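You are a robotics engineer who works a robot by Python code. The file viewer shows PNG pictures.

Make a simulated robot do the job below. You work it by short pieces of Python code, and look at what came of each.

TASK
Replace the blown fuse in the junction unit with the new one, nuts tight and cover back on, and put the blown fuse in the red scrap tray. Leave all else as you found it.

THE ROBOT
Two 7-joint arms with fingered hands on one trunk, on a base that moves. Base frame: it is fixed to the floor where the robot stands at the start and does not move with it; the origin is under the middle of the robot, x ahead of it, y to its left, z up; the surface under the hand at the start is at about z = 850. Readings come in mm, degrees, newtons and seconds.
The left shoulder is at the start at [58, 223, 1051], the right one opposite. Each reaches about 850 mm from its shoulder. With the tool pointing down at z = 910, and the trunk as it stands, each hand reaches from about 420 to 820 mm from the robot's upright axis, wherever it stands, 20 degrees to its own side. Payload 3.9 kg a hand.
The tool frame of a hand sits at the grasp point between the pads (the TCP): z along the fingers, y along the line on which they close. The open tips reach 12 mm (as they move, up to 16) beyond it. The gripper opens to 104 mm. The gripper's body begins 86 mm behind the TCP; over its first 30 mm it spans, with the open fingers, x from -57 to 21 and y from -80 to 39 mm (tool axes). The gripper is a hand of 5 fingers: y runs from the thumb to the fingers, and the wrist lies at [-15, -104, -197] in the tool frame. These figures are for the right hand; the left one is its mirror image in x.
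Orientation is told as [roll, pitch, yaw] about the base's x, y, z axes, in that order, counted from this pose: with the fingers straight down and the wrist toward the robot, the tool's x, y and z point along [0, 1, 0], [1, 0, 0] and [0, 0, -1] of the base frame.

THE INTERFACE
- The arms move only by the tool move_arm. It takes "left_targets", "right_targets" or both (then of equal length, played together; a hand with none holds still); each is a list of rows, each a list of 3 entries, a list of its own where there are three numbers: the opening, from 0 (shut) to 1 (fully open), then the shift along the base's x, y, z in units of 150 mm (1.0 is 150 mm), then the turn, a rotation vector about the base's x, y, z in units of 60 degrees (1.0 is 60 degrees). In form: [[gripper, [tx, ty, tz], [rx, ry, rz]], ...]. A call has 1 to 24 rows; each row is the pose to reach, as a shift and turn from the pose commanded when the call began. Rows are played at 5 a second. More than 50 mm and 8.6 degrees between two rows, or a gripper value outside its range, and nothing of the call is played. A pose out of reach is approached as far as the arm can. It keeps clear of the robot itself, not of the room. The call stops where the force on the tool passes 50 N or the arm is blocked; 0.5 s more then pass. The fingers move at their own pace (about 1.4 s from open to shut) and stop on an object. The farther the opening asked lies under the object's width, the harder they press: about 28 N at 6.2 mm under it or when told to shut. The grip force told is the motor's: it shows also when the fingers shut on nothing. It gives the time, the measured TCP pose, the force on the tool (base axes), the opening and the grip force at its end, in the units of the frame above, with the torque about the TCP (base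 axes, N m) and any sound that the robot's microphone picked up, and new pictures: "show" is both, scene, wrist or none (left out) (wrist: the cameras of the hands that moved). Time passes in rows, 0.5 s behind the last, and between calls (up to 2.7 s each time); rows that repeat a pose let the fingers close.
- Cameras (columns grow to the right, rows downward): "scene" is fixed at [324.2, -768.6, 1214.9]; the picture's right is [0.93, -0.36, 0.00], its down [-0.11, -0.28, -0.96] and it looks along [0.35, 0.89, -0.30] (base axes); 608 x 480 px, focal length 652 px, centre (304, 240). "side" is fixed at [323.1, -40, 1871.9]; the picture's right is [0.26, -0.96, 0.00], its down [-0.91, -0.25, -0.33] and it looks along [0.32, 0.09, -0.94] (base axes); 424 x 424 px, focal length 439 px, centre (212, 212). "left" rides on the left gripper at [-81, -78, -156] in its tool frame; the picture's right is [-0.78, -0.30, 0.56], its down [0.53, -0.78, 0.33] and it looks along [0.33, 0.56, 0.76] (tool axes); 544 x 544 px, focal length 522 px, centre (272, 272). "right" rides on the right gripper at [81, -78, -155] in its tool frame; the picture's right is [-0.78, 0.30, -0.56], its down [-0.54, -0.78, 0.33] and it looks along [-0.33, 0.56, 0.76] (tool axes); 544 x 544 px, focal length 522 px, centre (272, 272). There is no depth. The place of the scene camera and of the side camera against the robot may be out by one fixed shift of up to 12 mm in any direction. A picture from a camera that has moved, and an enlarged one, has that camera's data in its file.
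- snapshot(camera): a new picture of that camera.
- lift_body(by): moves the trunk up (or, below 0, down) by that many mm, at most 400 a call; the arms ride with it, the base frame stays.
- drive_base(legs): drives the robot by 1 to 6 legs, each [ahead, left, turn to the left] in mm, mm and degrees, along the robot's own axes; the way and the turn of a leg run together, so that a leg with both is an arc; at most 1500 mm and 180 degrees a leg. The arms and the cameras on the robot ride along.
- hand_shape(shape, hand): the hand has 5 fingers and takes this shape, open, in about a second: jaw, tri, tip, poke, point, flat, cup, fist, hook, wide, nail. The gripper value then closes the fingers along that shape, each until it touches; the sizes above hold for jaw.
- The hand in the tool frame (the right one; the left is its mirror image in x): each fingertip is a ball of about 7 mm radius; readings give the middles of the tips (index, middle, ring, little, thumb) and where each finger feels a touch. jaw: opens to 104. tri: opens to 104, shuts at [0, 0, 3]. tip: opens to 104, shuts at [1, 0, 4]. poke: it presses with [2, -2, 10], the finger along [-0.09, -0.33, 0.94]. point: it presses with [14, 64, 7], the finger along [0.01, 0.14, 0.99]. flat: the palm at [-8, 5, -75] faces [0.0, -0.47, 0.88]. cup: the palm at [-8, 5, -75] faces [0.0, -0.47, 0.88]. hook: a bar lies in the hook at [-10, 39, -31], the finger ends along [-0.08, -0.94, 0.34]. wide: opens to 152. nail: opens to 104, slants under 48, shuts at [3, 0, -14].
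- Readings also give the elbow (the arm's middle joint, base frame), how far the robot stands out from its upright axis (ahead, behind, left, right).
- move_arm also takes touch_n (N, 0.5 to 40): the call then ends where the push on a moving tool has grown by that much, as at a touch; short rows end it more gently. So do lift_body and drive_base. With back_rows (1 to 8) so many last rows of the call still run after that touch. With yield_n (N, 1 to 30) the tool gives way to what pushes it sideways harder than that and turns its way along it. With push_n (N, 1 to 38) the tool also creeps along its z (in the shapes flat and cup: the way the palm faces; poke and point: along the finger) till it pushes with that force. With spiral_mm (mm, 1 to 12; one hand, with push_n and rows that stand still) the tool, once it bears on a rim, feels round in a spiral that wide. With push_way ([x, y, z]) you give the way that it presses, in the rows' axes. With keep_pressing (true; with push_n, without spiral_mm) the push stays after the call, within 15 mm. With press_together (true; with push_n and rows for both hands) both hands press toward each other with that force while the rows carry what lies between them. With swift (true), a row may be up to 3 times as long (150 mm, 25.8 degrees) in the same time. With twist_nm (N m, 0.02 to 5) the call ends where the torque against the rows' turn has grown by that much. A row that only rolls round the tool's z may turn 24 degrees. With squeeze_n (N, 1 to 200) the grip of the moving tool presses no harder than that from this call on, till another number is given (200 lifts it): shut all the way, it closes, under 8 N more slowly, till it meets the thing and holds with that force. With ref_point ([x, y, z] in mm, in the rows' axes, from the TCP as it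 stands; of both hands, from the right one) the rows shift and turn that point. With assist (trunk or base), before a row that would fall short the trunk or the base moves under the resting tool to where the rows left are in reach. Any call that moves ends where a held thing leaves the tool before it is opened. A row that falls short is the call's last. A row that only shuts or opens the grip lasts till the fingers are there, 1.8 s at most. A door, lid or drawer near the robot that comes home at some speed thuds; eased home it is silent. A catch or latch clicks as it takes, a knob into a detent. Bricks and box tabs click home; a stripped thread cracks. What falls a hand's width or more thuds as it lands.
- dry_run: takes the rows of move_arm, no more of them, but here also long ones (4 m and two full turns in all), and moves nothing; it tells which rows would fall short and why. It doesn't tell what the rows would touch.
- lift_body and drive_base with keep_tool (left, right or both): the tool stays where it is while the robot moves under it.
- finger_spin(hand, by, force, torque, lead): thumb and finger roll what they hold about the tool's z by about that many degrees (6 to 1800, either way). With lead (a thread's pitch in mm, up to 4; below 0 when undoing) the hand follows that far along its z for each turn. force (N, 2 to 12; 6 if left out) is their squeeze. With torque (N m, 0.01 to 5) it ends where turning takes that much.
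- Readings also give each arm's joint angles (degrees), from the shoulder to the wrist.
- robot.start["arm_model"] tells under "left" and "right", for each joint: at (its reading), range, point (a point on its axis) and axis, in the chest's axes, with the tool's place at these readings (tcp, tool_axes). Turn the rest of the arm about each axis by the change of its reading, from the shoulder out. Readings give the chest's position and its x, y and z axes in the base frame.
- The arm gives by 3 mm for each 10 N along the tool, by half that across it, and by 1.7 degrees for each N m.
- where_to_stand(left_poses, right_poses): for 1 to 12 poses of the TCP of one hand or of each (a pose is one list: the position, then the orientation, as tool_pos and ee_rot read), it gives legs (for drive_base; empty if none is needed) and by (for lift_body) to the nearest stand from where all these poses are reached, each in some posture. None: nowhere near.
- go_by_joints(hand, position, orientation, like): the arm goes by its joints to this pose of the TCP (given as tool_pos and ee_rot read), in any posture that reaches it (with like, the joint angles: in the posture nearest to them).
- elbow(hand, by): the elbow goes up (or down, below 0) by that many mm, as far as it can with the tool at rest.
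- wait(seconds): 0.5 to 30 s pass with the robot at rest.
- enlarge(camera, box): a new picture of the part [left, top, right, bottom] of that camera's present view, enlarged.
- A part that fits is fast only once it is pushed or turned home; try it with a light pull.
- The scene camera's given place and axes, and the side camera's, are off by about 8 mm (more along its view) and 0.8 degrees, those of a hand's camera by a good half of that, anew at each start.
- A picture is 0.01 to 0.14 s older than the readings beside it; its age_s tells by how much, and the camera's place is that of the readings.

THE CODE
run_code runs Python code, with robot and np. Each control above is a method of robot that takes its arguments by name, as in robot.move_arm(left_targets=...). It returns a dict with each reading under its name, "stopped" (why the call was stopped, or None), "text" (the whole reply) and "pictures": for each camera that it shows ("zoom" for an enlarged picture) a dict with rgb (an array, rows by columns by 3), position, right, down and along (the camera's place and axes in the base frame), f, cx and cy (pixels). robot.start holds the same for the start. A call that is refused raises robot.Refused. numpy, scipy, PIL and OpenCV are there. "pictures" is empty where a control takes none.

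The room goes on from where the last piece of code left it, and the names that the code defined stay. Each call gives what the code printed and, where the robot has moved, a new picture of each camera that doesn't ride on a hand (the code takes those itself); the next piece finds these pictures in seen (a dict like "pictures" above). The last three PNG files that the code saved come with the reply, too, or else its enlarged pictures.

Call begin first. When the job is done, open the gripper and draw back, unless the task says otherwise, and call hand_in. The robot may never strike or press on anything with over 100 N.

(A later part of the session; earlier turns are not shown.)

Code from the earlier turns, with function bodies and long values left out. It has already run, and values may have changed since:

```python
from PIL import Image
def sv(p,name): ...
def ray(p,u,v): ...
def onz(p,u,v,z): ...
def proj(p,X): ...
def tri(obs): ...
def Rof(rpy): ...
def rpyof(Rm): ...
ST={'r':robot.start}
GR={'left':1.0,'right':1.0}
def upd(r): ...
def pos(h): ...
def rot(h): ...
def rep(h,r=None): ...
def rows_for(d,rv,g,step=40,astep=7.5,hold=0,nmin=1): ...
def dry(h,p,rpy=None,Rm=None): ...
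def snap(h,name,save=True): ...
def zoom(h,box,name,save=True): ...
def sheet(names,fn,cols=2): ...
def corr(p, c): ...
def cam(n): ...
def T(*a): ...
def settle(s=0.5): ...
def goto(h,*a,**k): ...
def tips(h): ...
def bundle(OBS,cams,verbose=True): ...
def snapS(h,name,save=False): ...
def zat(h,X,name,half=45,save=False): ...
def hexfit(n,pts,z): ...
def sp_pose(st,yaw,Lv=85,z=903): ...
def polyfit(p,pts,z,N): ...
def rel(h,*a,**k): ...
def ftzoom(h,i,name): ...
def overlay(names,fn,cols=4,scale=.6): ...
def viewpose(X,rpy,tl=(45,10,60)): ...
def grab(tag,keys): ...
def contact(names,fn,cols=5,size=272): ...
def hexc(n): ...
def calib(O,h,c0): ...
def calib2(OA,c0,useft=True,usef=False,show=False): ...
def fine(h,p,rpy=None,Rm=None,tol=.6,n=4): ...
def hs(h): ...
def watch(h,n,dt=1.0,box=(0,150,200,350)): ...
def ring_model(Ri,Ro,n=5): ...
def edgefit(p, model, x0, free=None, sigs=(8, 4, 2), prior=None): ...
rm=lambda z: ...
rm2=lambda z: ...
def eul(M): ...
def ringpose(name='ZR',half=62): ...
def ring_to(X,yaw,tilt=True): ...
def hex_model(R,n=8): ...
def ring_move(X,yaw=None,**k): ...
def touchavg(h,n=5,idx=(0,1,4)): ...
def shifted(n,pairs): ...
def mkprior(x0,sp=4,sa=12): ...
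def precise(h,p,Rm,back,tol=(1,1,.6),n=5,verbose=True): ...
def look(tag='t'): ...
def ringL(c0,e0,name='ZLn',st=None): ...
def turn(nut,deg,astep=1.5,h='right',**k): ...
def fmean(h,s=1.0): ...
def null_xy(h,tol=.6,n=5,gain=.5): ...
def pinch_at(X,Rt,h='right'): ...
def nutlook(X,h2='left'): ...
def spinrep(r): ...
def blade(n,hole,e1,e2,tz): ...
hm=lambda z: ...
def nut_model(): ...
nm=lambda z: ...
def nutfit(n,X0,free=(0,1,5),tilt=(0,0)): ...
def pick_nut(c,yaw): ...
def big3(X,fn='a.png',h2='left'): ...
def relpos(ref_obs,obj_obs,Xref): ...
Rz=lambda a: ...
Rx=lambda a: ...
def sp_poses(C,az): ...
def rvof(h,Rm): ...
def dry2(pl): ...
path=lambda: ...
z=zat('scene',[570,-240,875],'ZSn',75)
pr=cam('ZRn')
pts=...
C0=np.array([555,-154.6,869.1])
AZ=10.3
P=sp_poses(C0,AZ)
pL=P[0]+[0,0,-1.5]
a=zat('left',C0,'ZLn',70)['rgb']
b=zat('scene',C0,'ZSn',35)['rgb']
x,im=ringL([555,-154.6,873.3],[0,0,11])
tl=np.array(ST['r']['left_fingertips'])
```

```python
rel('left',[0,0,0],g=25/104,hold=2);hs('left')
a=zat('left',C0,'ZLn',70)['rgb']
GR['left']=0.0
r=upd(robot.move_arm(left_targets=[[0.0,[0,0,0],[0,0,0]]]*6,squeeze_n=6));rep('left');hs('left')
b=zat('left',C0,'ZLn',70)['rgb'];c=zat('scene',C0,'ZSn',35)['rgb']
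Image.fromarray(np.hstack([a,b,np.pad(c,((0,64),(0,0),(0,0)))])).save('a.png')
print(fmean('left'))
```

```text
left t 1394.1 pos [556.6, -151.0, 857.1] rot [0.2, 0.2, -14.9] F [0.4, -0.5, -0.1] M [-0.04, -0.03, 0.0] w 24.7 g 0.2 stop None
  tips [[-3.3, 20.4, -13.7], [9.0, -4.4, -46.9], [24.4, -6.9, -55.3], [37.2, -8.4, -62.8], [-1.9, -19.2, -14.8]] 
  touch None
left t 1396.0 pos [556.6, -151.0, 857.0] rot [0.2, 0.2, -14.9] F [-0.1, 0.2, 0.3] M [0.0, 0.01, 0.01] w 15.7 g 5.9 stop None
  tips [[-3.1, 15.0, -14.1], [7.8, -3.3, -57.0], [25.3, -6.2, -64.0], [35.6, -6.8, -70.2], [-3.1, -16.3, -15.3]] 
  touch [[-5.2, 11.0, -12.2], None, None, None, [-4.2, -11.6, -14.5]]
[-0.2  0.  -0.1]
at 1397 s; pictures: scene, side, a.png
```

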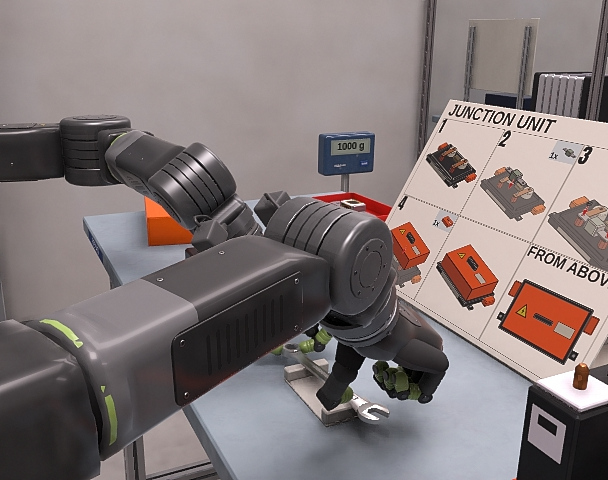

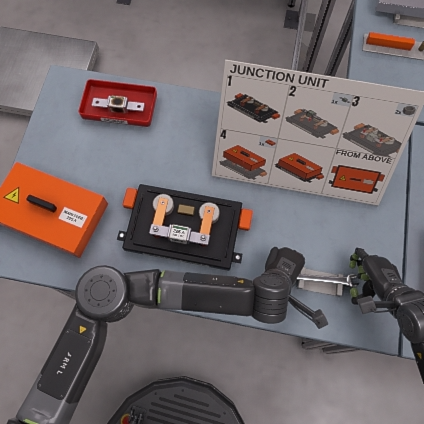

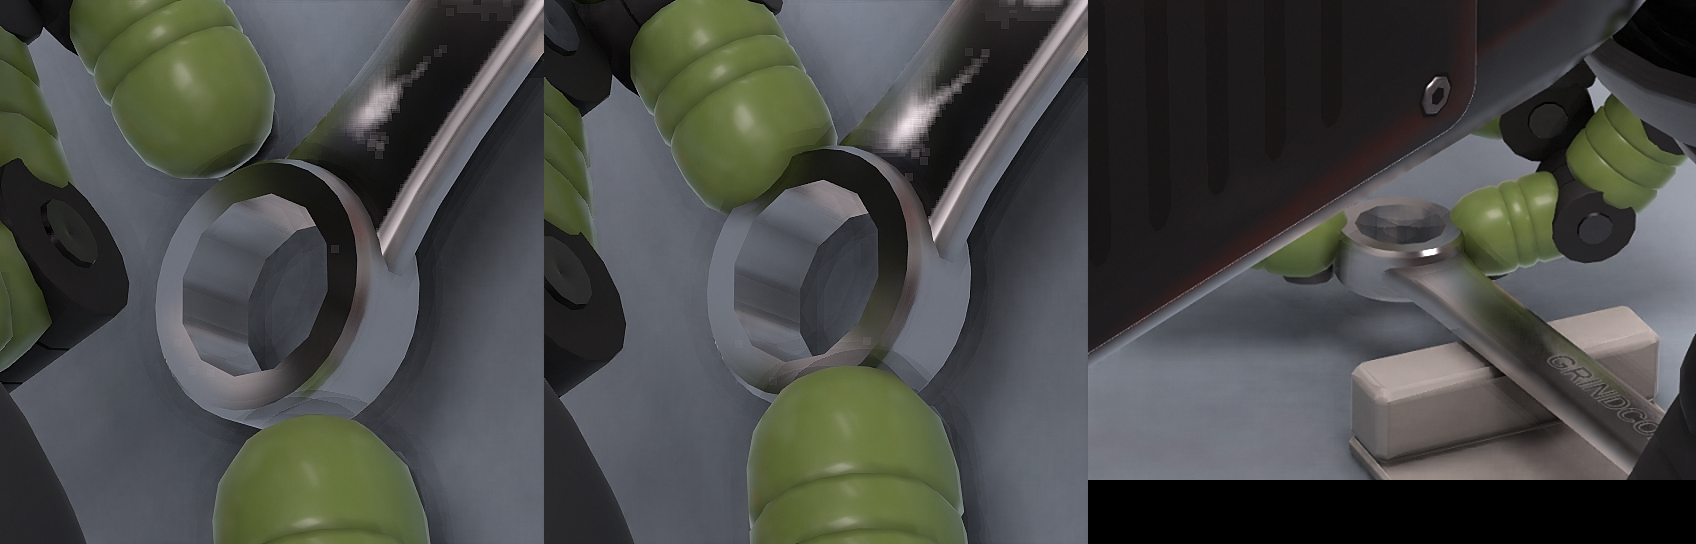

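```python
rel('left',[0,0,0],g=25/104,hold=3)
pL=pos('left')+[-0.4,-1.6,0]
precise('left',pL,P[1],[0,0,3],tol=(.5,1.2,.7),n=5)
GR['left']=0.0
r=upd(robot.move_arm(left_targets=[[0.0,[0,0,0],[0,0,0]]]*6,squeeze_n=6));rep('left');hs('left')
b=zat('left',C0,'ZLn',70)['rgb']
print(P[2])
goto('right',P[2]+[0,0,8],Rm=P[3],step=4,touch_n=2.5,hold=1)
settle()
c=zat('right',[580,-292,868],'ZRn',110)['rgb'];d=zat('scene',[580,-292,865],'ZSn',55)['rgb']
Image.fromarray(np.hstack([b,c,np.pad(d,((0,64),(0,0),(0,0)))])).save('a.png')
```

```text
left t 1398.9 pos [556.6, -151.0, 857.1] rot [0.2, 0.2, -14.9] F [-0.2, -0.6, 1.1] M [0.01, 0.0, 0.02] w 24.9 g 0.0 stop None
  err(tool) [-1.6  0.  -0. ] rv [-0.2 -0.1  0.2]
  err(tool) [ 1.7  0.7 -1.8] rv [-0.2 -0.1  0.2]
  err(tool) [-1.4 -1.5  1.6] rv [ 0.6 -0.1 -0.2]
  err(tool) [-0.5  0.6  1.1] rv [-0.2  0.1 -0.3]
  err(tool) [ 0.3  0.3 -0.9] rv [0.  0.  0.1]
left t 1408.7 pos [555.7, -152.8, 856.1] rot [0.0, 0.0, -14.8] F [0.1, 0.5, -0.1] M [0.0, 0.02, 0.01] w 16.6 g 2.9 stop None
  tips [[-3.3, 15.2, -14.4], [7.6, -3.9, -54.0], [25.2, -5.7, -60.7], [36.8, -7.0, -65.9], [-3.2, -17.0, -15.2]] 
  touch [[-5.1, 11.7, -14.7], None, None, None, [-4.8, -10.3, -15.1]]
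[ 580.2 -290.7  844.2]
right t 1411.5 pos [581.8, -293.1, 853.1] rot [18.0, 0.1, 10.2] F [-0.4, 0.5, 0.8] M [-0.03, -0.03, 0.02] w 42.8 g 0.1 stop None
at 1412 s; pictures: scene, side, a.png
```

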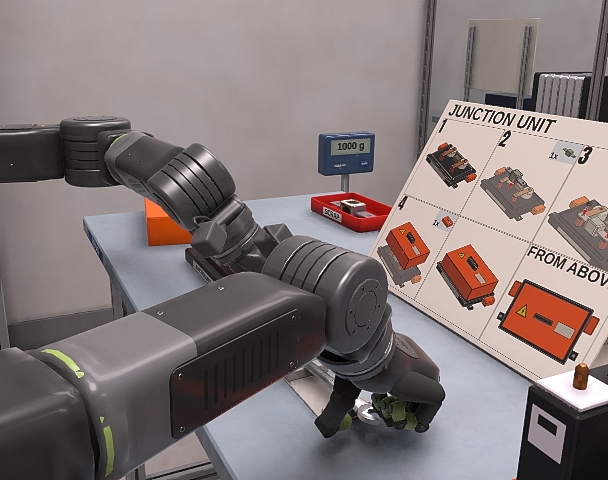

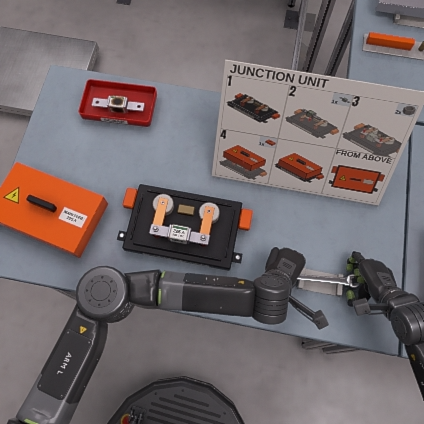

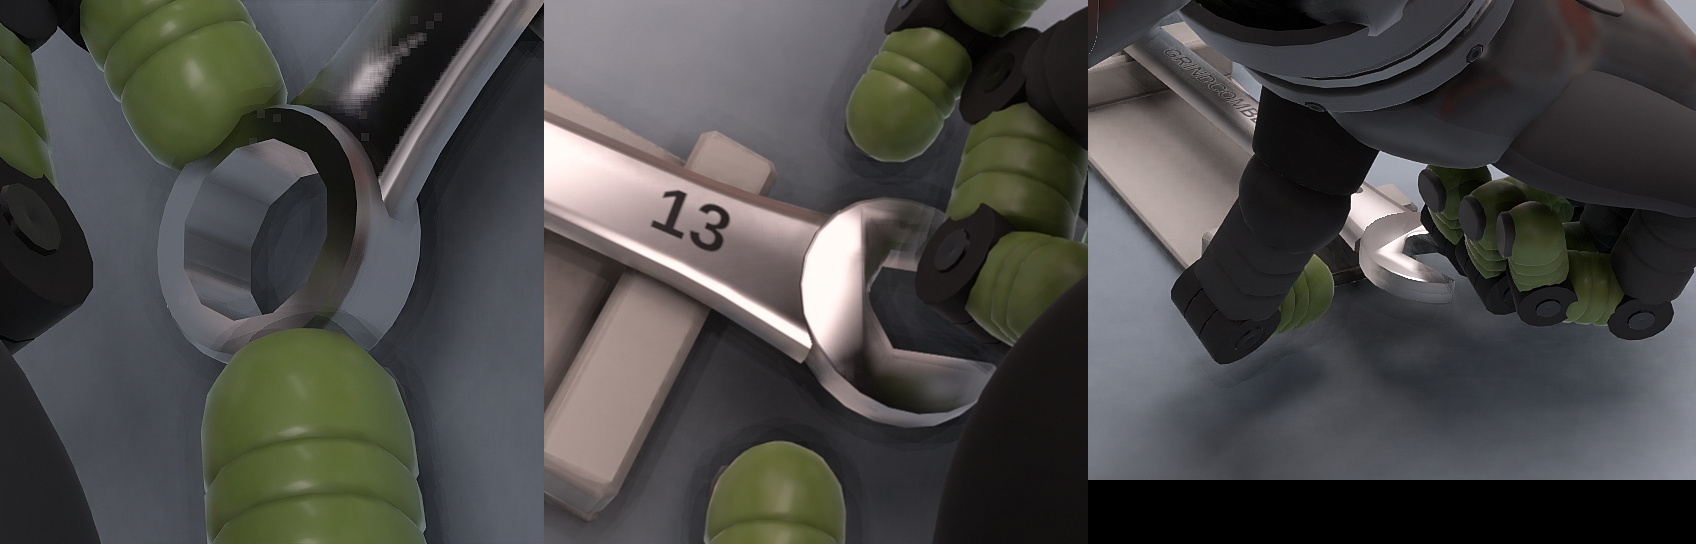

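```python
tt=[]
for i in range(6):
    r=settle();tt.append([r['left_touch'][0],r['left_touch'][4]])
print(np.mean(tt,0),r['left_fingertips'],r['left_grasp_force'],r['left_grip_width'])
x,im=ringL([555.5,-155.5,873.3],[0,0,11]);print((x[:3]-pos('left'))@rot('left'))
Image.fromarray(im).save('a.png')
```

```text
[[ -5.1  11.1 -14.2]
 [ -4.1 -11.  -15. ]] [[-3.3, 15.2, -14.4], [7.6, -3.9, -54.0], [25.2, -5.7, -60.7], [36.8, -7.0, -65.9], [-3.7, -16.3, -16.2]] 3.0 16.6
  ringL [ 555.7 -157.5  874.8    0.6    2.5   11.4] 3.9
[ -4.7   1.2 -18.6]
at 1415 s; pictures: scene, side, a.png
```

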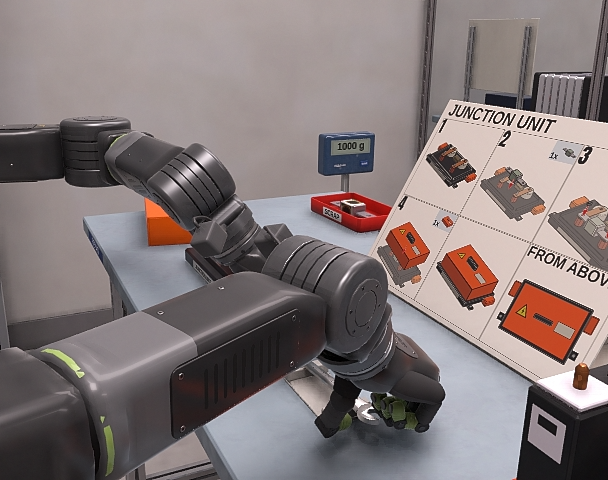

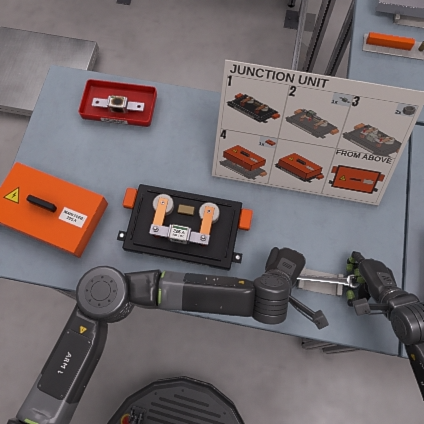

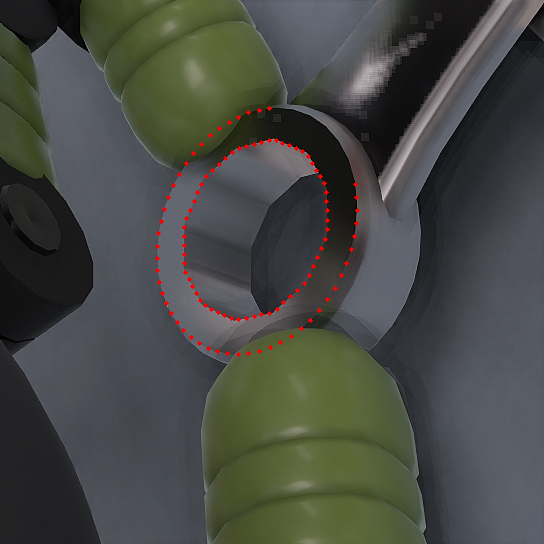

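```python
r=upd(robot.move_arm(left_targets=[[0.0,[0,0,0],[0,0,0]]]*6,squeeze_n=8));rep('left');touchavg('left',4,(0,4))
rel('right',[-1.0,1.6,-4],step=2,hold=1,touch_n=2)
r=rel('right',[0,0,-9],step=.7,touch_n=1.8,hold=1);hs('right');print(fmean('right'),pos('right'))
tl=np.array(ST['r']['right_fingertips']);tw=pos('right')+tl@rot('right').T;print(tw,(tw-C0)@Rz(AZ))
b=zat('left',C0,'ZLn',70)['rgb']
c=zat('right',[580,-292,868],'ZRn',110)['rgb'];d=zat('scene',[580,-292,865],'ZSn',55)['rgb']
Image.fromarray(np.hstack([b,c,np.pad(d,((0,64),(0,0),(0,0)))])).save('a.png')
```

```text
left t 1416.5 pos [555.7, -152.8, 856.3] rot [0.0, 0.0, -14.8] F [0.0, 0.1, 0.2] M [0.02, 0.01, 0.03] w 16.6 g 3.8 stop None
  tips [[-3.3, 15.2, -14.4], [-3.7, -16.3, -16.2]] 
  touch [[-4.6, 10.8, -14.3], [-4.0, -11.1, -15.0]] n [4 4] w 16.6 3.5
right t 1419.7 pos [581.7, -292.9, 852.8] rot [18.0, 0.1, 10.2] F [-0.4, 0.3, 2.8] M [-0.05, -0.02, 0.0] w 42.8 g 0.0 stop stopped in row 3 (right hand): the force on the tool changed by as much as was asked; the commanded pose now lies on the row's line, as far along as the tool got
right t 1421.0 pos [581.8, -292.6, 852.1] rot [17.9, 0.1, 10.2] F [-1.2, -0.7, 2.6] M [-0.06, -0.06, -0.02] w 42.8 g 0.0 stop stopped in row 4 (right hand): the force on the tool changed by as much as was asked; the commanded pose now lies on the row's line, as far along as the tool got
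  tips [[1.4, 28.6, -13.1], [-9.4, -3.7, -47.7], [-24.5, -6.8, -55.1], [-36.2, -9.1, -62.6], [1.1, -30.0, -14.8]] 
  touch [None, [-13.2, 9.2, -24.5], None, None, None]
[ 0.5 -0.1  2.5] [ 580.4 -292.9  852.7]
[[ 609.1 -290.5  865.5]
 [ 580.2 -316.   893.8]
 [ 581.  -333.9  897.5]
 [ 581.2 -347.5  901. ]
 [ 551.5 -301.8  867.2]] [[  28.9 -143.4   -3.6]
 [  -4.1 -163.3   24.7]
 [  -6.5 -181.    28.4]
 [  -8.8 -194.5   31.9]
 [ -29.7 -144.2   -1.9]]
at 1422 s; pictures: scene, side, a.png
```

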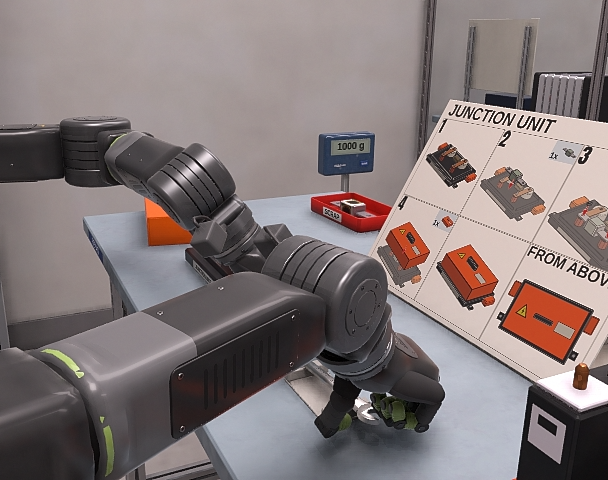

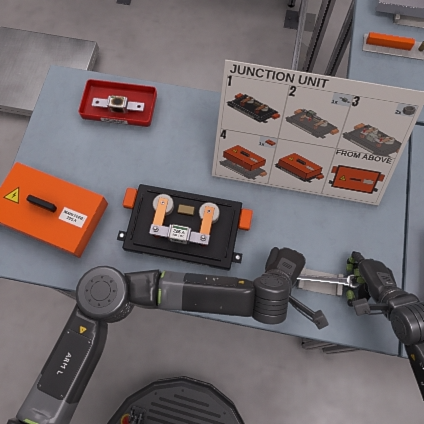

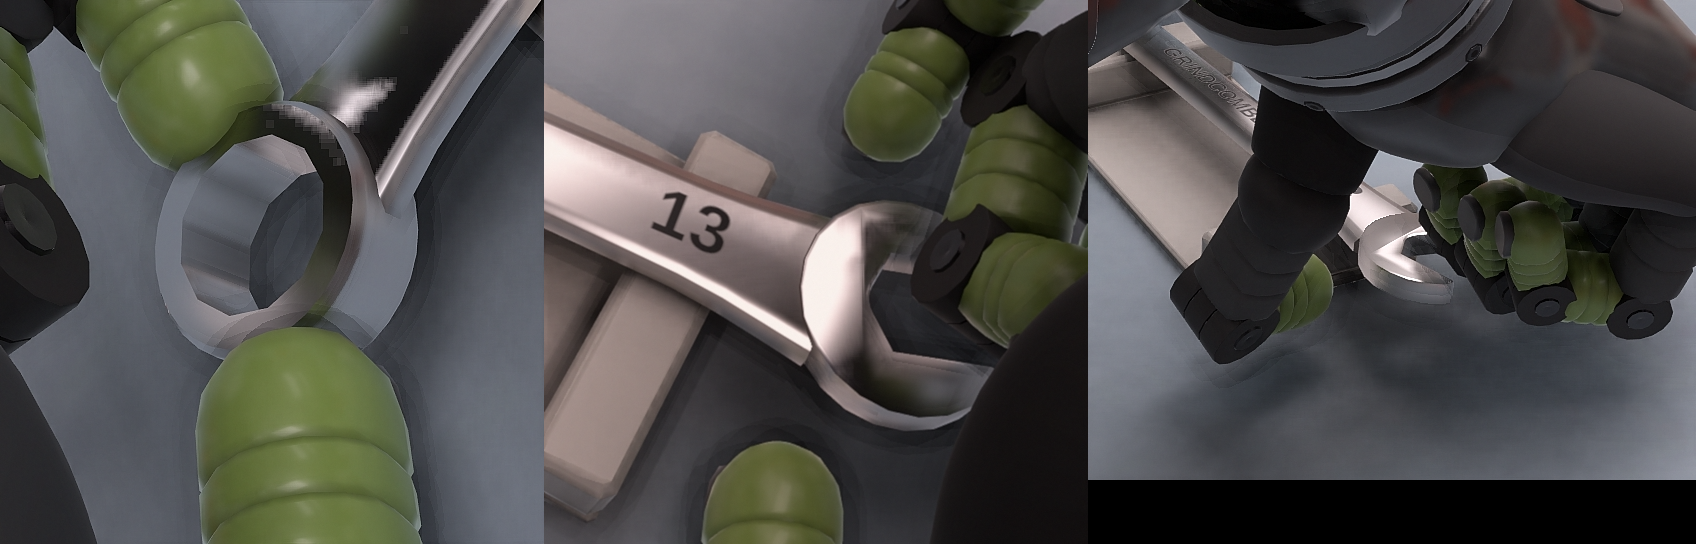

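```python
rel('right',[0,0,6],step=2,hold=1)
rel('left',[0,0,0],g=26/104,hold=3)
settle()
def ringfit(c0,az,free=(0,1,5),name='ZLn',half=70,shot=True):
    if shot: zat('left',c0,name,half)
    p=cam(name);best=None
    for dx in (-1.5,0,1.5):
        for dy in (-1.5,0,1.5):
            x,sc,im=edgefit(p,rm2,[c0[0]+dx,c0[1]+dy,c0[2],0,0,az],free=(0,1),sigs=(8,3))
            if best is None or sc>best[1]:best=(x,sc,im)
    x,sc,im=edgefit(p,rm2,best[0],free=free,sigs=(3,2),prior=mkprior(best[0]))
    print('  ring',np.round(x,1),'score',round(sc,1),'in tool',np.round((x[:3]-pos('left'))@rot('left'),1));return x,im
x,im=ringfit([555.5,-156,873.3],11)
x2,im2=ringfit([555.5,-156,873.3],11,free=(0,1,2,3,4,5),shot=False)
Image.fromarray(np.hstack([im,im2])).save('a.png');hs('left')
```

```text
right t 1423.0 pos [579.9, -291.5, 858.1] rot [18.1, 0.1, 10.2] F [-0.1, -0.2, -0.3] M [-0.02, 0.0, -0.02] w 42.8 g 0.1 stop None
left t 1424.6 pos [555.8, -152.8, 856.2] rot [0.0, 0.0, -14.8] F [0.7, -0.1, 0.4] M [-0.02, 0.01, 0.01] w 26.3 g 0.0 stop None
  ring [ 556.8 -157.5  873.3    0.     0.    10.9] score 4.2 in tool [ -4.3   2.2 -17.1]
  ring [ 555.6 -158.3  875.1    0.3    1.4   10.8] score 4.4 in tool [ -5.3   1.2 -18.9]
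  tips [[-3.5, 19.5, -11.8], [7.9, -3.9, -48.4], [24.8, -6.9, -54.7], [37.1, -8.4, -61.9], [-1.4, -20.1, -15.0]] 
  touch None
at 1425 s; pictures: scene, side, a.png
```

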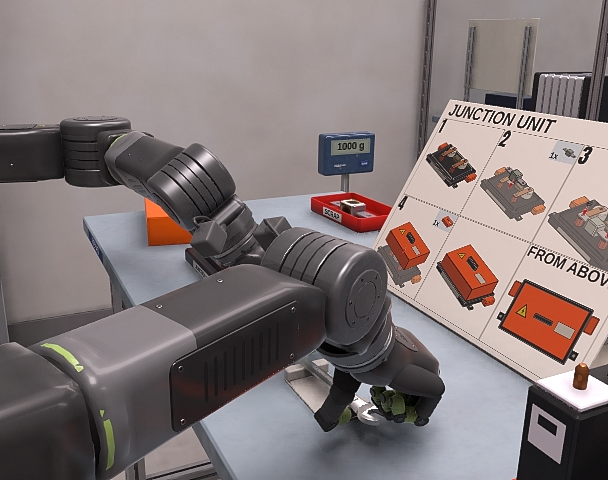

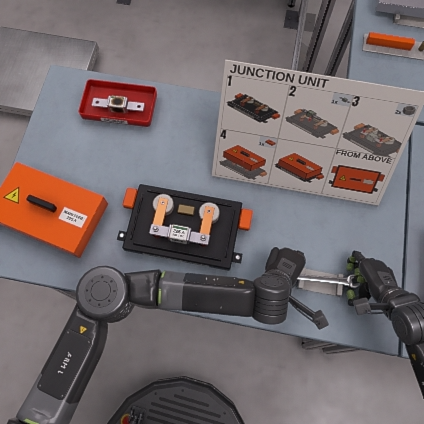

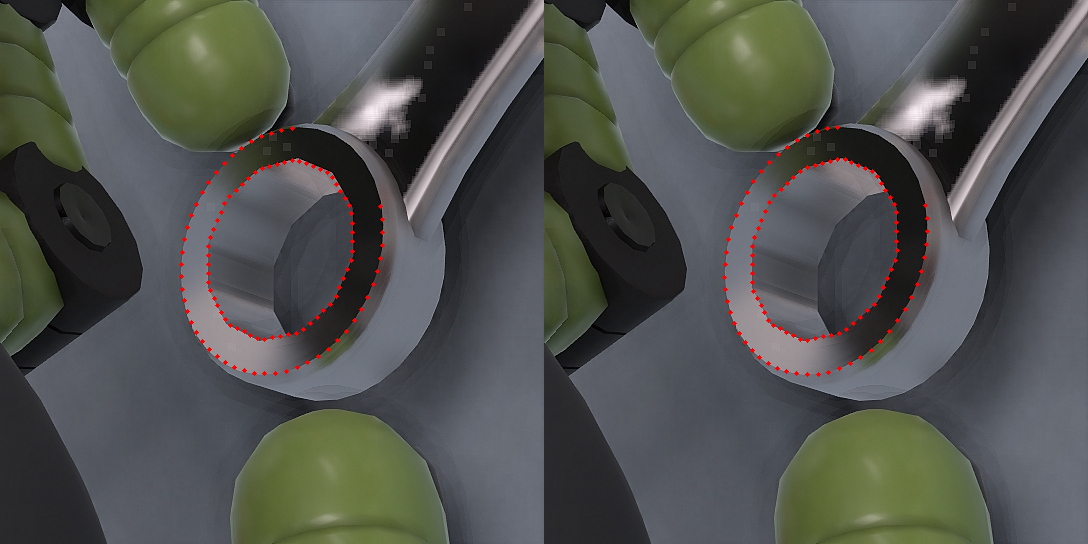

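```python
pL=pos('left')+[1.3,-2.9,1.5]
precise('left',pL,P[1],[0,0,2],tol=(.6,1.0,.7),n=6)
x,im=ringfit([556.3,-158,873.8],11)
GR['left']=0.0
r=upd(robot.move_arm(left_targets=[[0.0,[0,0,0],[0,0,0]]]*8,squeeze_n=7));rep('left');touchavg('left',4,(0,4))
x2,im2=ringfit([556.3,-158,873.8],11)
Image.fromarray(np.hstack([im,im2])).save('a.png');print(fmean('left'))
```

```text
err(tool) [-2.5  2.  -1.5] rv [0.  0.  0.1]
  err(tool) [-0.8 -0.3 -1.7] rv [0.  0.  0.1]
  err(tool) [-1.2  0.4  1.5] rv [0.  0.  0.1]
  err(tool) [ 1.   1.1 -0.2] rv [0.  0.  0.1]
  err(tool) [-0.  -0.   0.9] rv [-0.1  0.  -0.3]
  err(tool) [ 0.1 -0.7 -0.4] rv [-0.2 -0.   0.1]
  ring [ 554.4 -156.3  873.8    0.     0.     9.9] score 3.8 in tool [ -1.1  -3.2 -16.5]
left t 1437.0 pos [557.7, -155.9, 857.4] rot [0.2, 0.1, -14.7] F [-0.9, -0.1, 0.7] M [0.01, 0.0, 0.02] w 16.0 g 7.8 stop None
  tips [[-3.4, 15.2, -13.9], [-3.0, -17.8, -15.0]] 
  touch [[-3.0, 10.0, -12.0], [0.0, -11.1, -12.9]] n [4 4] w 16.0 7.3
  ring [ 555.8 -156.2  873.8    0.     0.     8.8] score 3.8 in tool [ -0.7  -1.8 -16.4]
[0.4 0.1 0.4]
at 1440 s; pictures: scene, side, a.png
```

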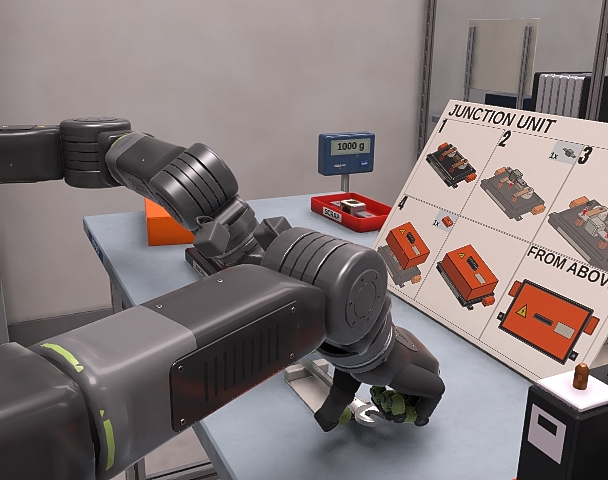

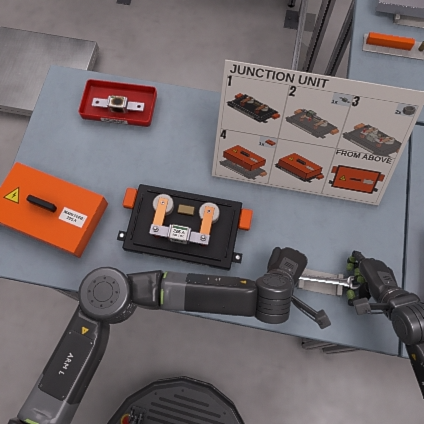

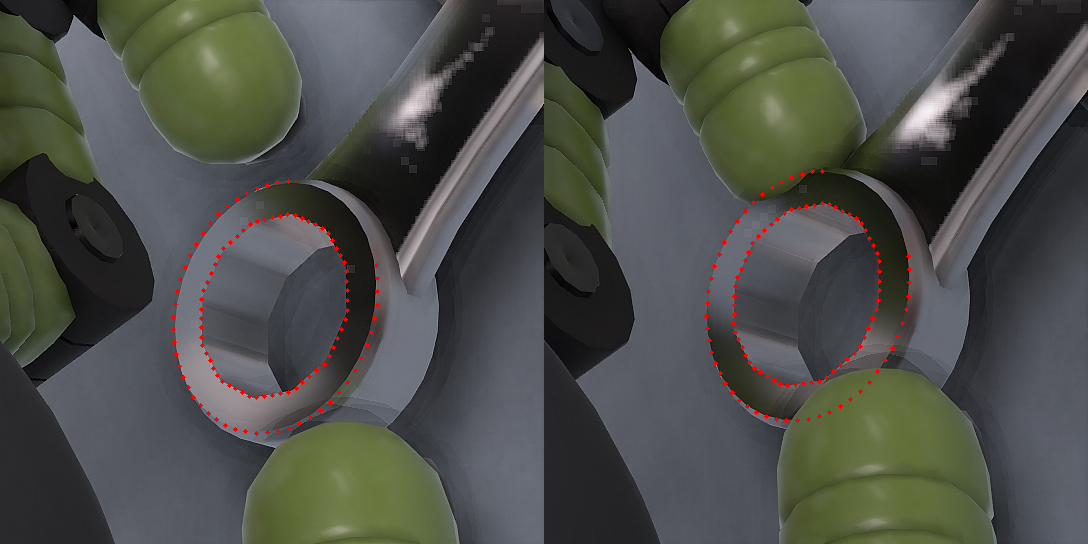

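```python
rel('right',[-8,3,22],step=6,hold=1);settle()
c=zat('right',[582,-300,871],'ZRn',70)['rgb'];d=zat('scene',[582,-300,868],'ZSn',35)['rgb']
Image.fromarray(np.hstack([c,np.pad(d,((0,64),(0,0),(0,0)))])).save('a.png')
x2,im2=ringfit([556.3,-157,873.8],10);touchavg('left',2,(0,4))
```

```text
right t 1441.2 pos [572.7, -290.3, 880.2] rot [18.1, 0.1, 10.2] F [-0.2, -0.2, -0.3] M [0.0, -0.01, 0.0] w 42.8 g 0.1 stop None
  ring [ 556.4 -156.1  873.8    0.     0.     9.7] score 3.6 in tool [ -0.5  -1.2 -16.4]
  tips [[-3.0, 14.9, -13.3], [-2.7, -16.4, -14.9]] 
  touch [[-2.8, 10.7, -13.2], [-0.1, -11.0, -11.2]] n [2 2] w 15.6 6.9
at 1443 s; pictures: scene, side, a.png
```

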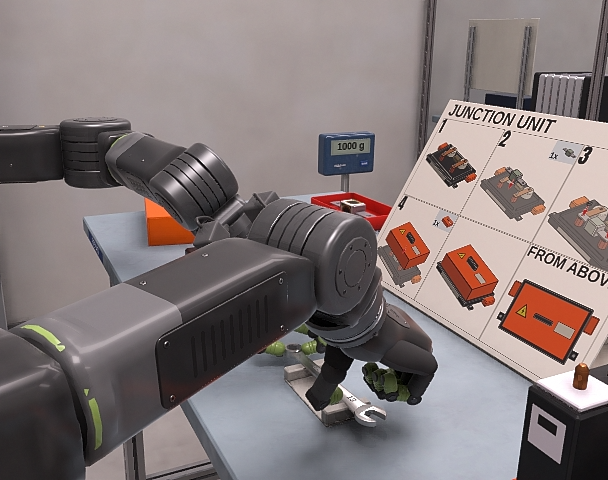

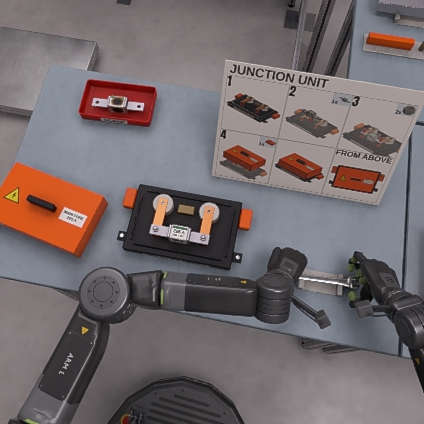

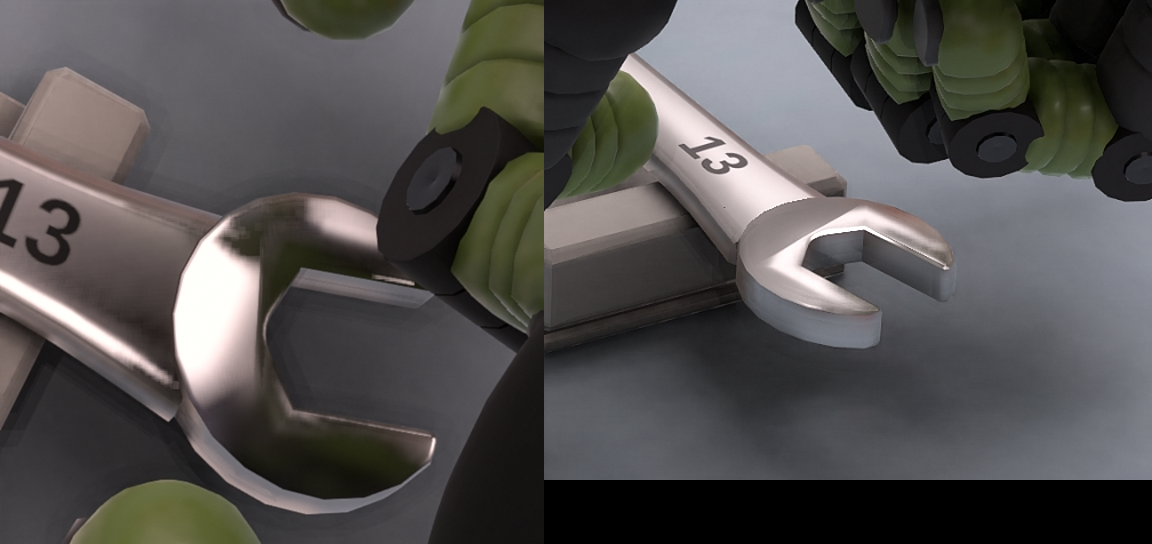

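```python
print(T(('ZRn',300,268),('ZSn',863-544,231)),T(('ZRn',292,410),('ZSn',800-544,267)),T(('ZRn',434,437),('ZSn',879-544,310)))
pr=cam('ZRn')
out=[(378,215),(340,199),(300,193),(260,197),(220,216),(198,241),(180,278),(174,320),(178,375),(197,425),(232,466),(275,490),(325,498),(375,492),(410,478),(431,461)]
W=np.array([onz(pr,u,v,871.3) for u,v in out]);C0=np.array([556,-156.3,869.3])
A=np.c_[2*W[:,:2],np.ones(len(W))];s=np.linalg.lstsq(A,(W[:,:2]**2).sum(1),rcond=None)[0];print('circle',s[:2],np.sqrt(s[2]+s[0]**2+s[1]**2))
d=s[:2]-C0[:2];az=np.degrees(np.arctan2(d[1],d[0]))+90;print(az,np.linalg.norm(d))
print(np.round((W-C0)@Rz(az),1)[:,:2].tolist())
```

```text
[ 583.4 -301.9  871. ] [[-2.7, 3.3], [2.7, -1.2]]
[ 571.  -307.3  871.2] [[-0.9, 1.2], [1.0, -0.1]]
[ 576.3 -320.3  871.3] [[-1.6, 2.0], [1.7, -0.6]]
[ 583.4 -301.9  871. ] [ 571.  -307.3  871.2] [ 576.3 -320.3  871.3]
circle [ 578.4 -306.8] 14.688241017849414
8.476208014962722 152.12265062169465
[[14.6, -153.9], [14.4, -149.8], [13.2, -145.8], [11.0, -142.2], [7.4, -139.1], [4.1, -138.0], [-0.1, -137.6], [-4.1, -138.4], [-8.8, -140.5], [-12.3, -143.7], [-14.4, -147.9], [-14.8, -152.4], [-13.6, -157.0], [-11.1, -161.3], [-8.5, -164.2], [-6.2, -165.7]]
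at 1443 s; pictures: none, as the robot has not moved
```

```python
AZ=8.5;RLEAN=15;LL=152
RR=Rz(AZ)@Rx(RLEAN)@Rof([0,0,0]);NPH=np.array([2.2,-0.6,-14.2])
Hc=np.array([578.4,-306.8,868.8]);pR=Hc-RR@NPH;print(pR)
GR['right']=40/104
goto('right',pR+[0,0,18],Rm=RR,step=5,astep=2,touch_n=2.5,hold=1)
goto('right',pR+[0,0,3],Rm=RR,step=3,touch_n=2.5,hold=1)
precise('right',pR,RR,[0,0,2.5],tol=(.6,1.0,.6),n=6);hs('right');rep('right')
c=zat('right',Hc,'ZRn',90)['rgb'];d=zat('scene',Hc,'ZSn',45)['rgb']
Image.fromarray(np.hstack([c,np.pad(d,((0,64),(0,0),(0,0)))])).save('a.png')
```

```text
[ 578.8 -305.2  854.5]
right t 1444.5 pos [579.3, -304.6, 872.9] rot [14.9, 0.0, 8.8] F [0.3, -0.1, 0.9] M [0.02, -0.01, 0.01] w 40.5 g 0.1 stop None
right t 1446.6 pos [577.6, -305.4, 856.4] rot [15.0, -0.1, 8.3] F [0.3, 0.0, 0.2] M [0.07, 0.0, -0.03] w 40.5 g 0.0 stop None
  err(tool) [-0.3  1.2  1.9] rv [-0.   0.1  0.2]
  err(tool) [-1.3 -0.1  1.4] rv [-0.   0.1  0.2]
  err(tool) [ 1.  -0.6  0.7] rv [ 0.  -0.1 -0.3]
  err(tool) [ 1.   0.  -1.6] rv [-0.1 -0.1  0.2]
  err(tool) [-1.1 -0.5  1. ] rv [ 0.  -0.1  0.2]
  err(tool) [0.8 0.4 0.3] rv [-0.   0.3 -0.4]
  tips [[0.7, 27.4, -12.9], [-8.8, -4.4, -46.1], [-24.5, -6.8, -55.1], [-35.5, -8.9, -60.9], [1.9, -29.1, -15.0]] 
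  touch None
right t 1456.3 pos [578.5, -306.1, 854.6] rot [15.0, -0.3, 8.9] F [-0.9, 0.2, -0.2] M [-0.02, 0.0, -0.01] w 40.5 g 0.0 stop None
at 1456 s; pictures: scene, side, a.png
```

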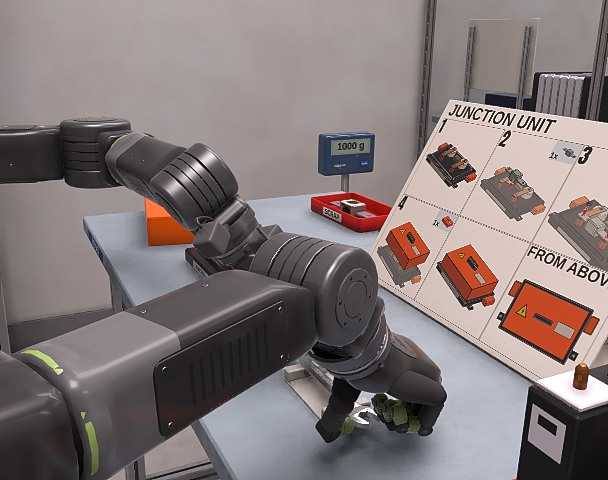

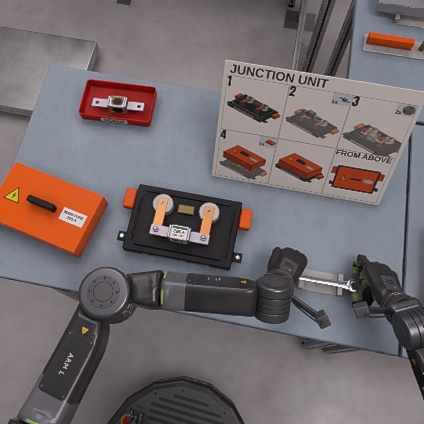

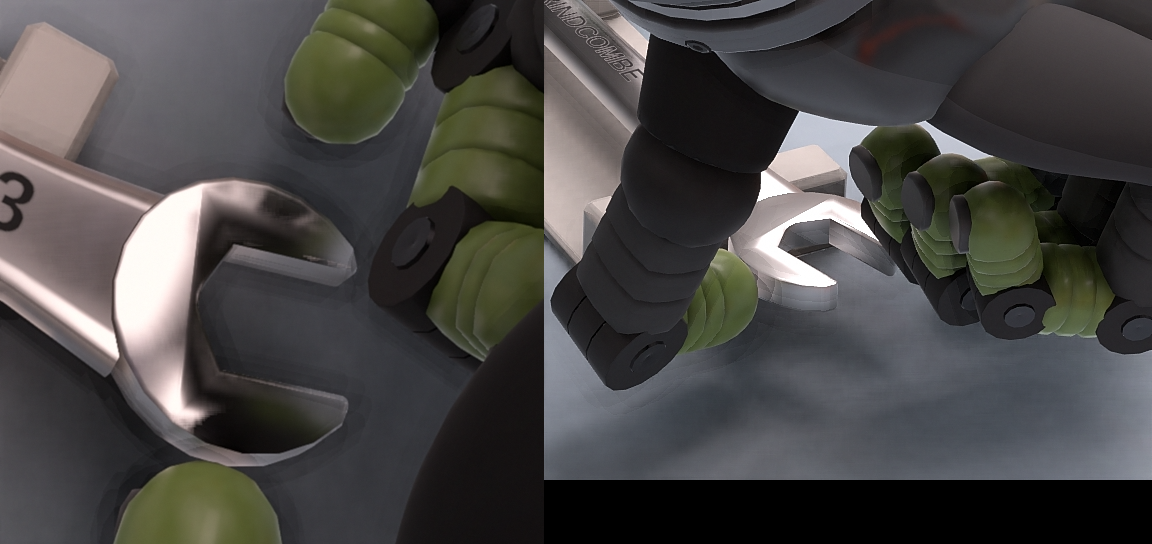

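```python
pR2=pR+[-0.1,0.8,0]
precise('right',pR2,RR,[0,0,2],tol=(.7,1.0,.7),n=4)
rel('right',[0,0,0],g=33/104,hold=2);hs('right')
b=zat('right',Hc,'ZRn',90)['rgb']
GR['right']=0.0
r=upd(robot.move_arm(right_targets=[[0.0,[0,0,0],[0,0,0]]]*8,squeeze_n=7));rep('right');touchavg('right',4,(0,4))
print(fmean('right'),fmean('left'));touchavg('left',2,(0,4))
c=zat('right',Hc,'ZRn',90)['rgb'];d=zat('scene',Hc,'ZSn',45)['rgb']
Image.fromarray(np.hstack([b,c,np.pad(d,((0,64),(0,0),(0,0)))])).save('a.png')
```

```text
err(tool) [1.6 0.4 0.6] rv [-0.   0.3 -0.4]
  err(tool) [-0.6  0.4 -0.9] rv [-0.1 -0.1  0.2]
  err(tool) [-0.9  1.5 -0.9] rv [-0.1 -0.1  0.2]
  err(tool) [ 1.5 -1.2  0.5] rv [ 0.4 -0.  -0.3]
right t 1463.5 pos [580.2, -305.8, 854.6] rot [14.6, 0.1, 8.8] F [0.6, 0.7, 0.2] M [-0.02, -0.02, 0.05] w 32.2 g 0.0 stop None
  tips [[1.9, 22.5, -13.4], [-8.8, -4.4, -46.1], [-24.9, -7.3, -55.6], [-36.1, -8.3, -63.1], [2.1, -24.8, -14.5]] 
  touch None
right t 1465.8 pos [580.2, -305.8, 854.6] rot [14.6, 0.1, 8.8] F [0.1, -0.4, 0.5] M [0.0, 0.01, 0.01] w 23.5 g 7.4 stop None
  tips [[2.8, 18.6, -13.4], [1.5, -21.1, -14.6]] 
  touch [[3.0, 14.2, -13.0], [2.7, -14.8, -15.4]] n [4 4] w 23.5 7.3
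[-0.2 -0.4  0.1] [0.2 0.3 0. ]
  tips [[-3.0, 15.1, -13.5], [-1.2, -15.2, -14.7]] 
  touch [[-1.9, 10.8, -12.6], [-0.1, -11.4, -11.0]] n [2 2] w 15.3 6.9
at 1471 s; pictures: scene, side, a.png
```

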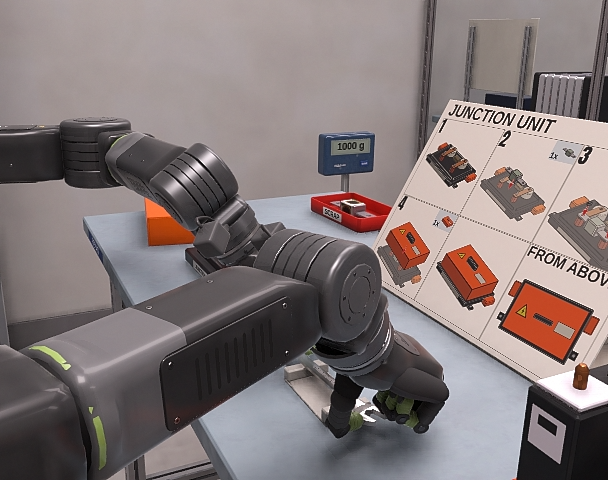

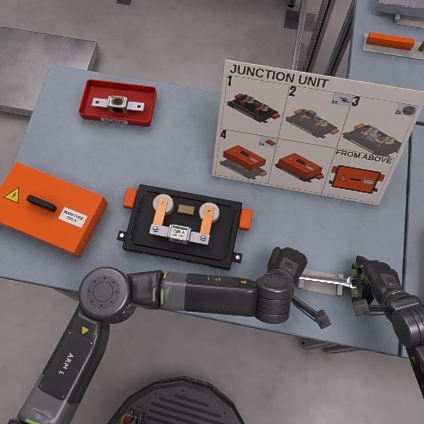

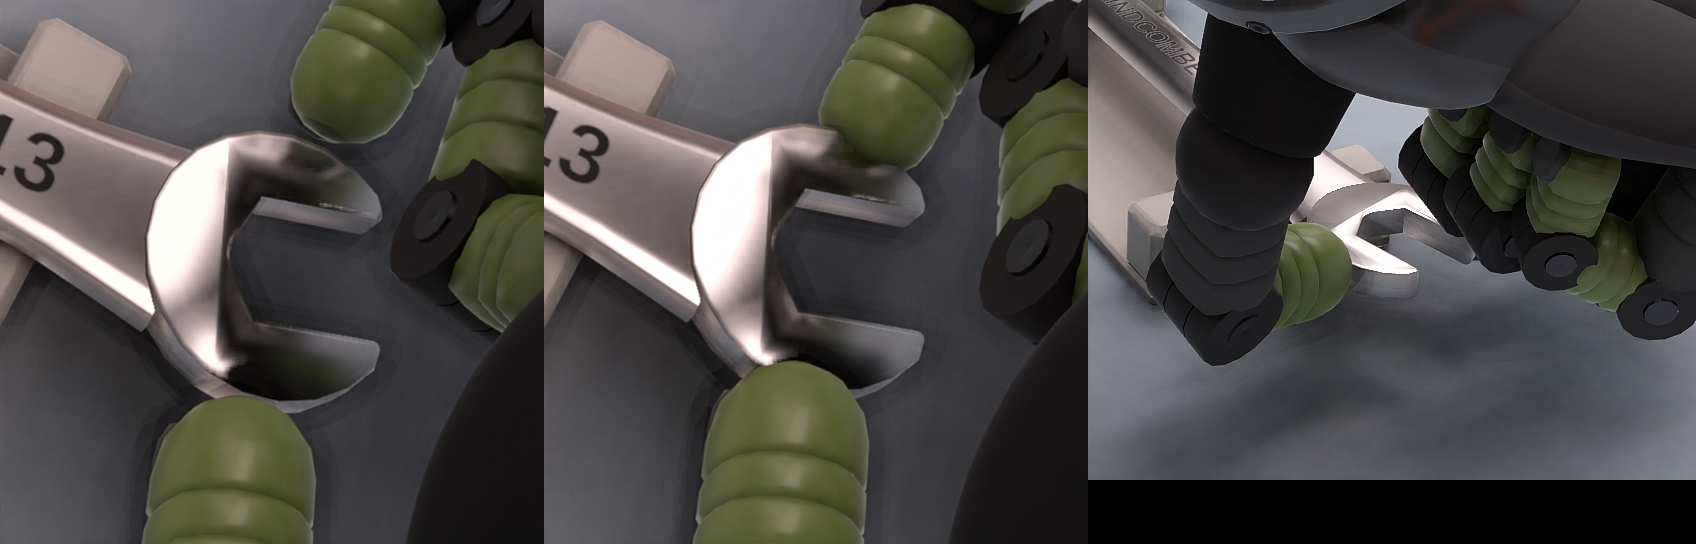

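```python
def both(d=(0,0,0),a=0,piv=None,step=6,hold=2,dR=(0,0,0),dL=(0,0,0),quiet=False,**kw):
    d=np.array(d,float);dR=np.array(dR,float);dL=np.array(dL,float)
    if piv is None: piv=pos('left')+rot('left')@RT
    piv=np.array(piv,float)
    span=max(np.linalg.norm(d+dL),np.linalg.norm(d+dR)+abs(np.radians(a))*152)
    n=max(1,int(np.ceil(span/step)))
    if n+hold>24:
        k=int(np.ceil(n/22))
        for i in range(k):
            r=both(d/k,a/k,piv+d*i/k,step*1.02,hold if i==k-1 else 0,dR/k,dL/k,quiet or i<k-1,**kw)
            if r['stopped']: break
        return r
    rows={}
    for h,e in (('left',dL),('right',dR)):
        p0=pos(h);rr=[[GR[h],list(((d+e)*f+Rz(a*f)@(p0-piv)-(p0-piv))/150),[0,0,a*f/60]] for f in np.arange(1,n+1)/n]
        rows[h+'_targets']=rr+[rr[-1]]*hold
    r=upd(robot.move_arm(**rows,**kw))
    for ln in r['text'].split('\n'):
        if any(w in ln for w in('short','sound','heard','click','thud','crack')): print('  !!',ln)
    if not quiet or r['stopped']: st2(r)
    return r
RT=np.array([-0.6,-1.2,-16.4])   # ring top centre in left tool
def st2(r=None):
    r=r or ST['r']
    for h in('left','right'):
        t=r.get(h+'_touch') or [None]*5
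        print(' ',h[0],r[h+'_tool_pos'],r[h+'_ee_rot'],'F',r.get(h+'_mean force') or r[h+'_wrist_force'],'w',r[h+'_grip_width'],'g',r[h+'_grasp_force'],'touch',t)
    C=pos('left')+rot('left')@RT;H=pos('right')+rot('right')@NPH;d=H-C
    print('  t',r['t'],'ringtop',np.round(C,1),'az',round(np.degrees(np.arctan2(d[1],d[0]))+90,1),'len',round(np.hypot(*d[:2]),1),'dz',round(d[2],1),r['stopped'] or '')
def look2(fn='a.png',half=70):
    C=pos('left')+rot('left')@RT;H=pos('right')+rot('right')@NPH
    a=zat('left',C+[0,0,-5],'ZLn',half)['rgb'];b=zat('right',H,'ZRn',90)['rgb']
    Image.fromarray(np.hstack([a,b])).save(fn)
settle();st2()
both([0,0,8],step=2);settle(1.5);st2();look2()
```

```text
l [557.8, -155.9, 857.2] [0.2, 0.1, -14.7] F [0.36, 0.28, 0.18] w 15.2 g 6.6 touch [[-1.4, 11.1, -12.9], None, None, None, [0.3, -10.6, -12.0]]
  r [580.2, -305.7, 854.6] [14.6, 0.1, 8.8] F [-0.26, -0.4, -0.35] w 23.5 g 7.2 touch [[2.5, 13.9, -12.7], None, None, None, [3.4, -15.2, -15.1]]
  t 1471.4 ringtop [ 556.5 -156.2  873.6] az 8.8 len 152.8 dz -4.7 
  l [557.6, -155.0, 865.5] [0.2, 0.1, -14.7] F [0.34, 0.73, -0.34] w 15.2 g 7.0 touch [[-1.3, 11.3, -12.5], None, None, None, [1.0, -11.6, -11.5]]
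  r [579.3, -304.0, 862.3] [14.6, 0.1, 8.8] F [-0.19, -0.46, -0.74] w 23.3 g 6.8 touch [[2.2, 14.1, -13.2], None, None, None, [3.1, -14.7, -15.5]]
  t 1472.6 ringtop [ 556.3 -155.3  881.9] az 8.6 len 151.9 dz -5.3 
  l [557.5, -155.0, 865.4] [0.2, 0.1, -14.7] F [0.12, 1.21, -0.41] w 15.8 g 6.8 touch [[-0.7, 11.0, -11.4], None, None, None, [1.5, -10.6, -11.8]]
  r [579.3, -303.9, 862.3] [14.6, 0.1, 8.8] F [-0.14, -1.25, -0.47] w 23.3 g 6.9 touch [[3.1, 14.1, -13.4], None, None, None, [3.6, -16.2, -15.0]]
  t 1474.1 ringtop [ 556.2 -155.3  881.8] az 8.6 len 151.8 dz -5.2
at 1474 s; pictures: scene, side, a.png
```

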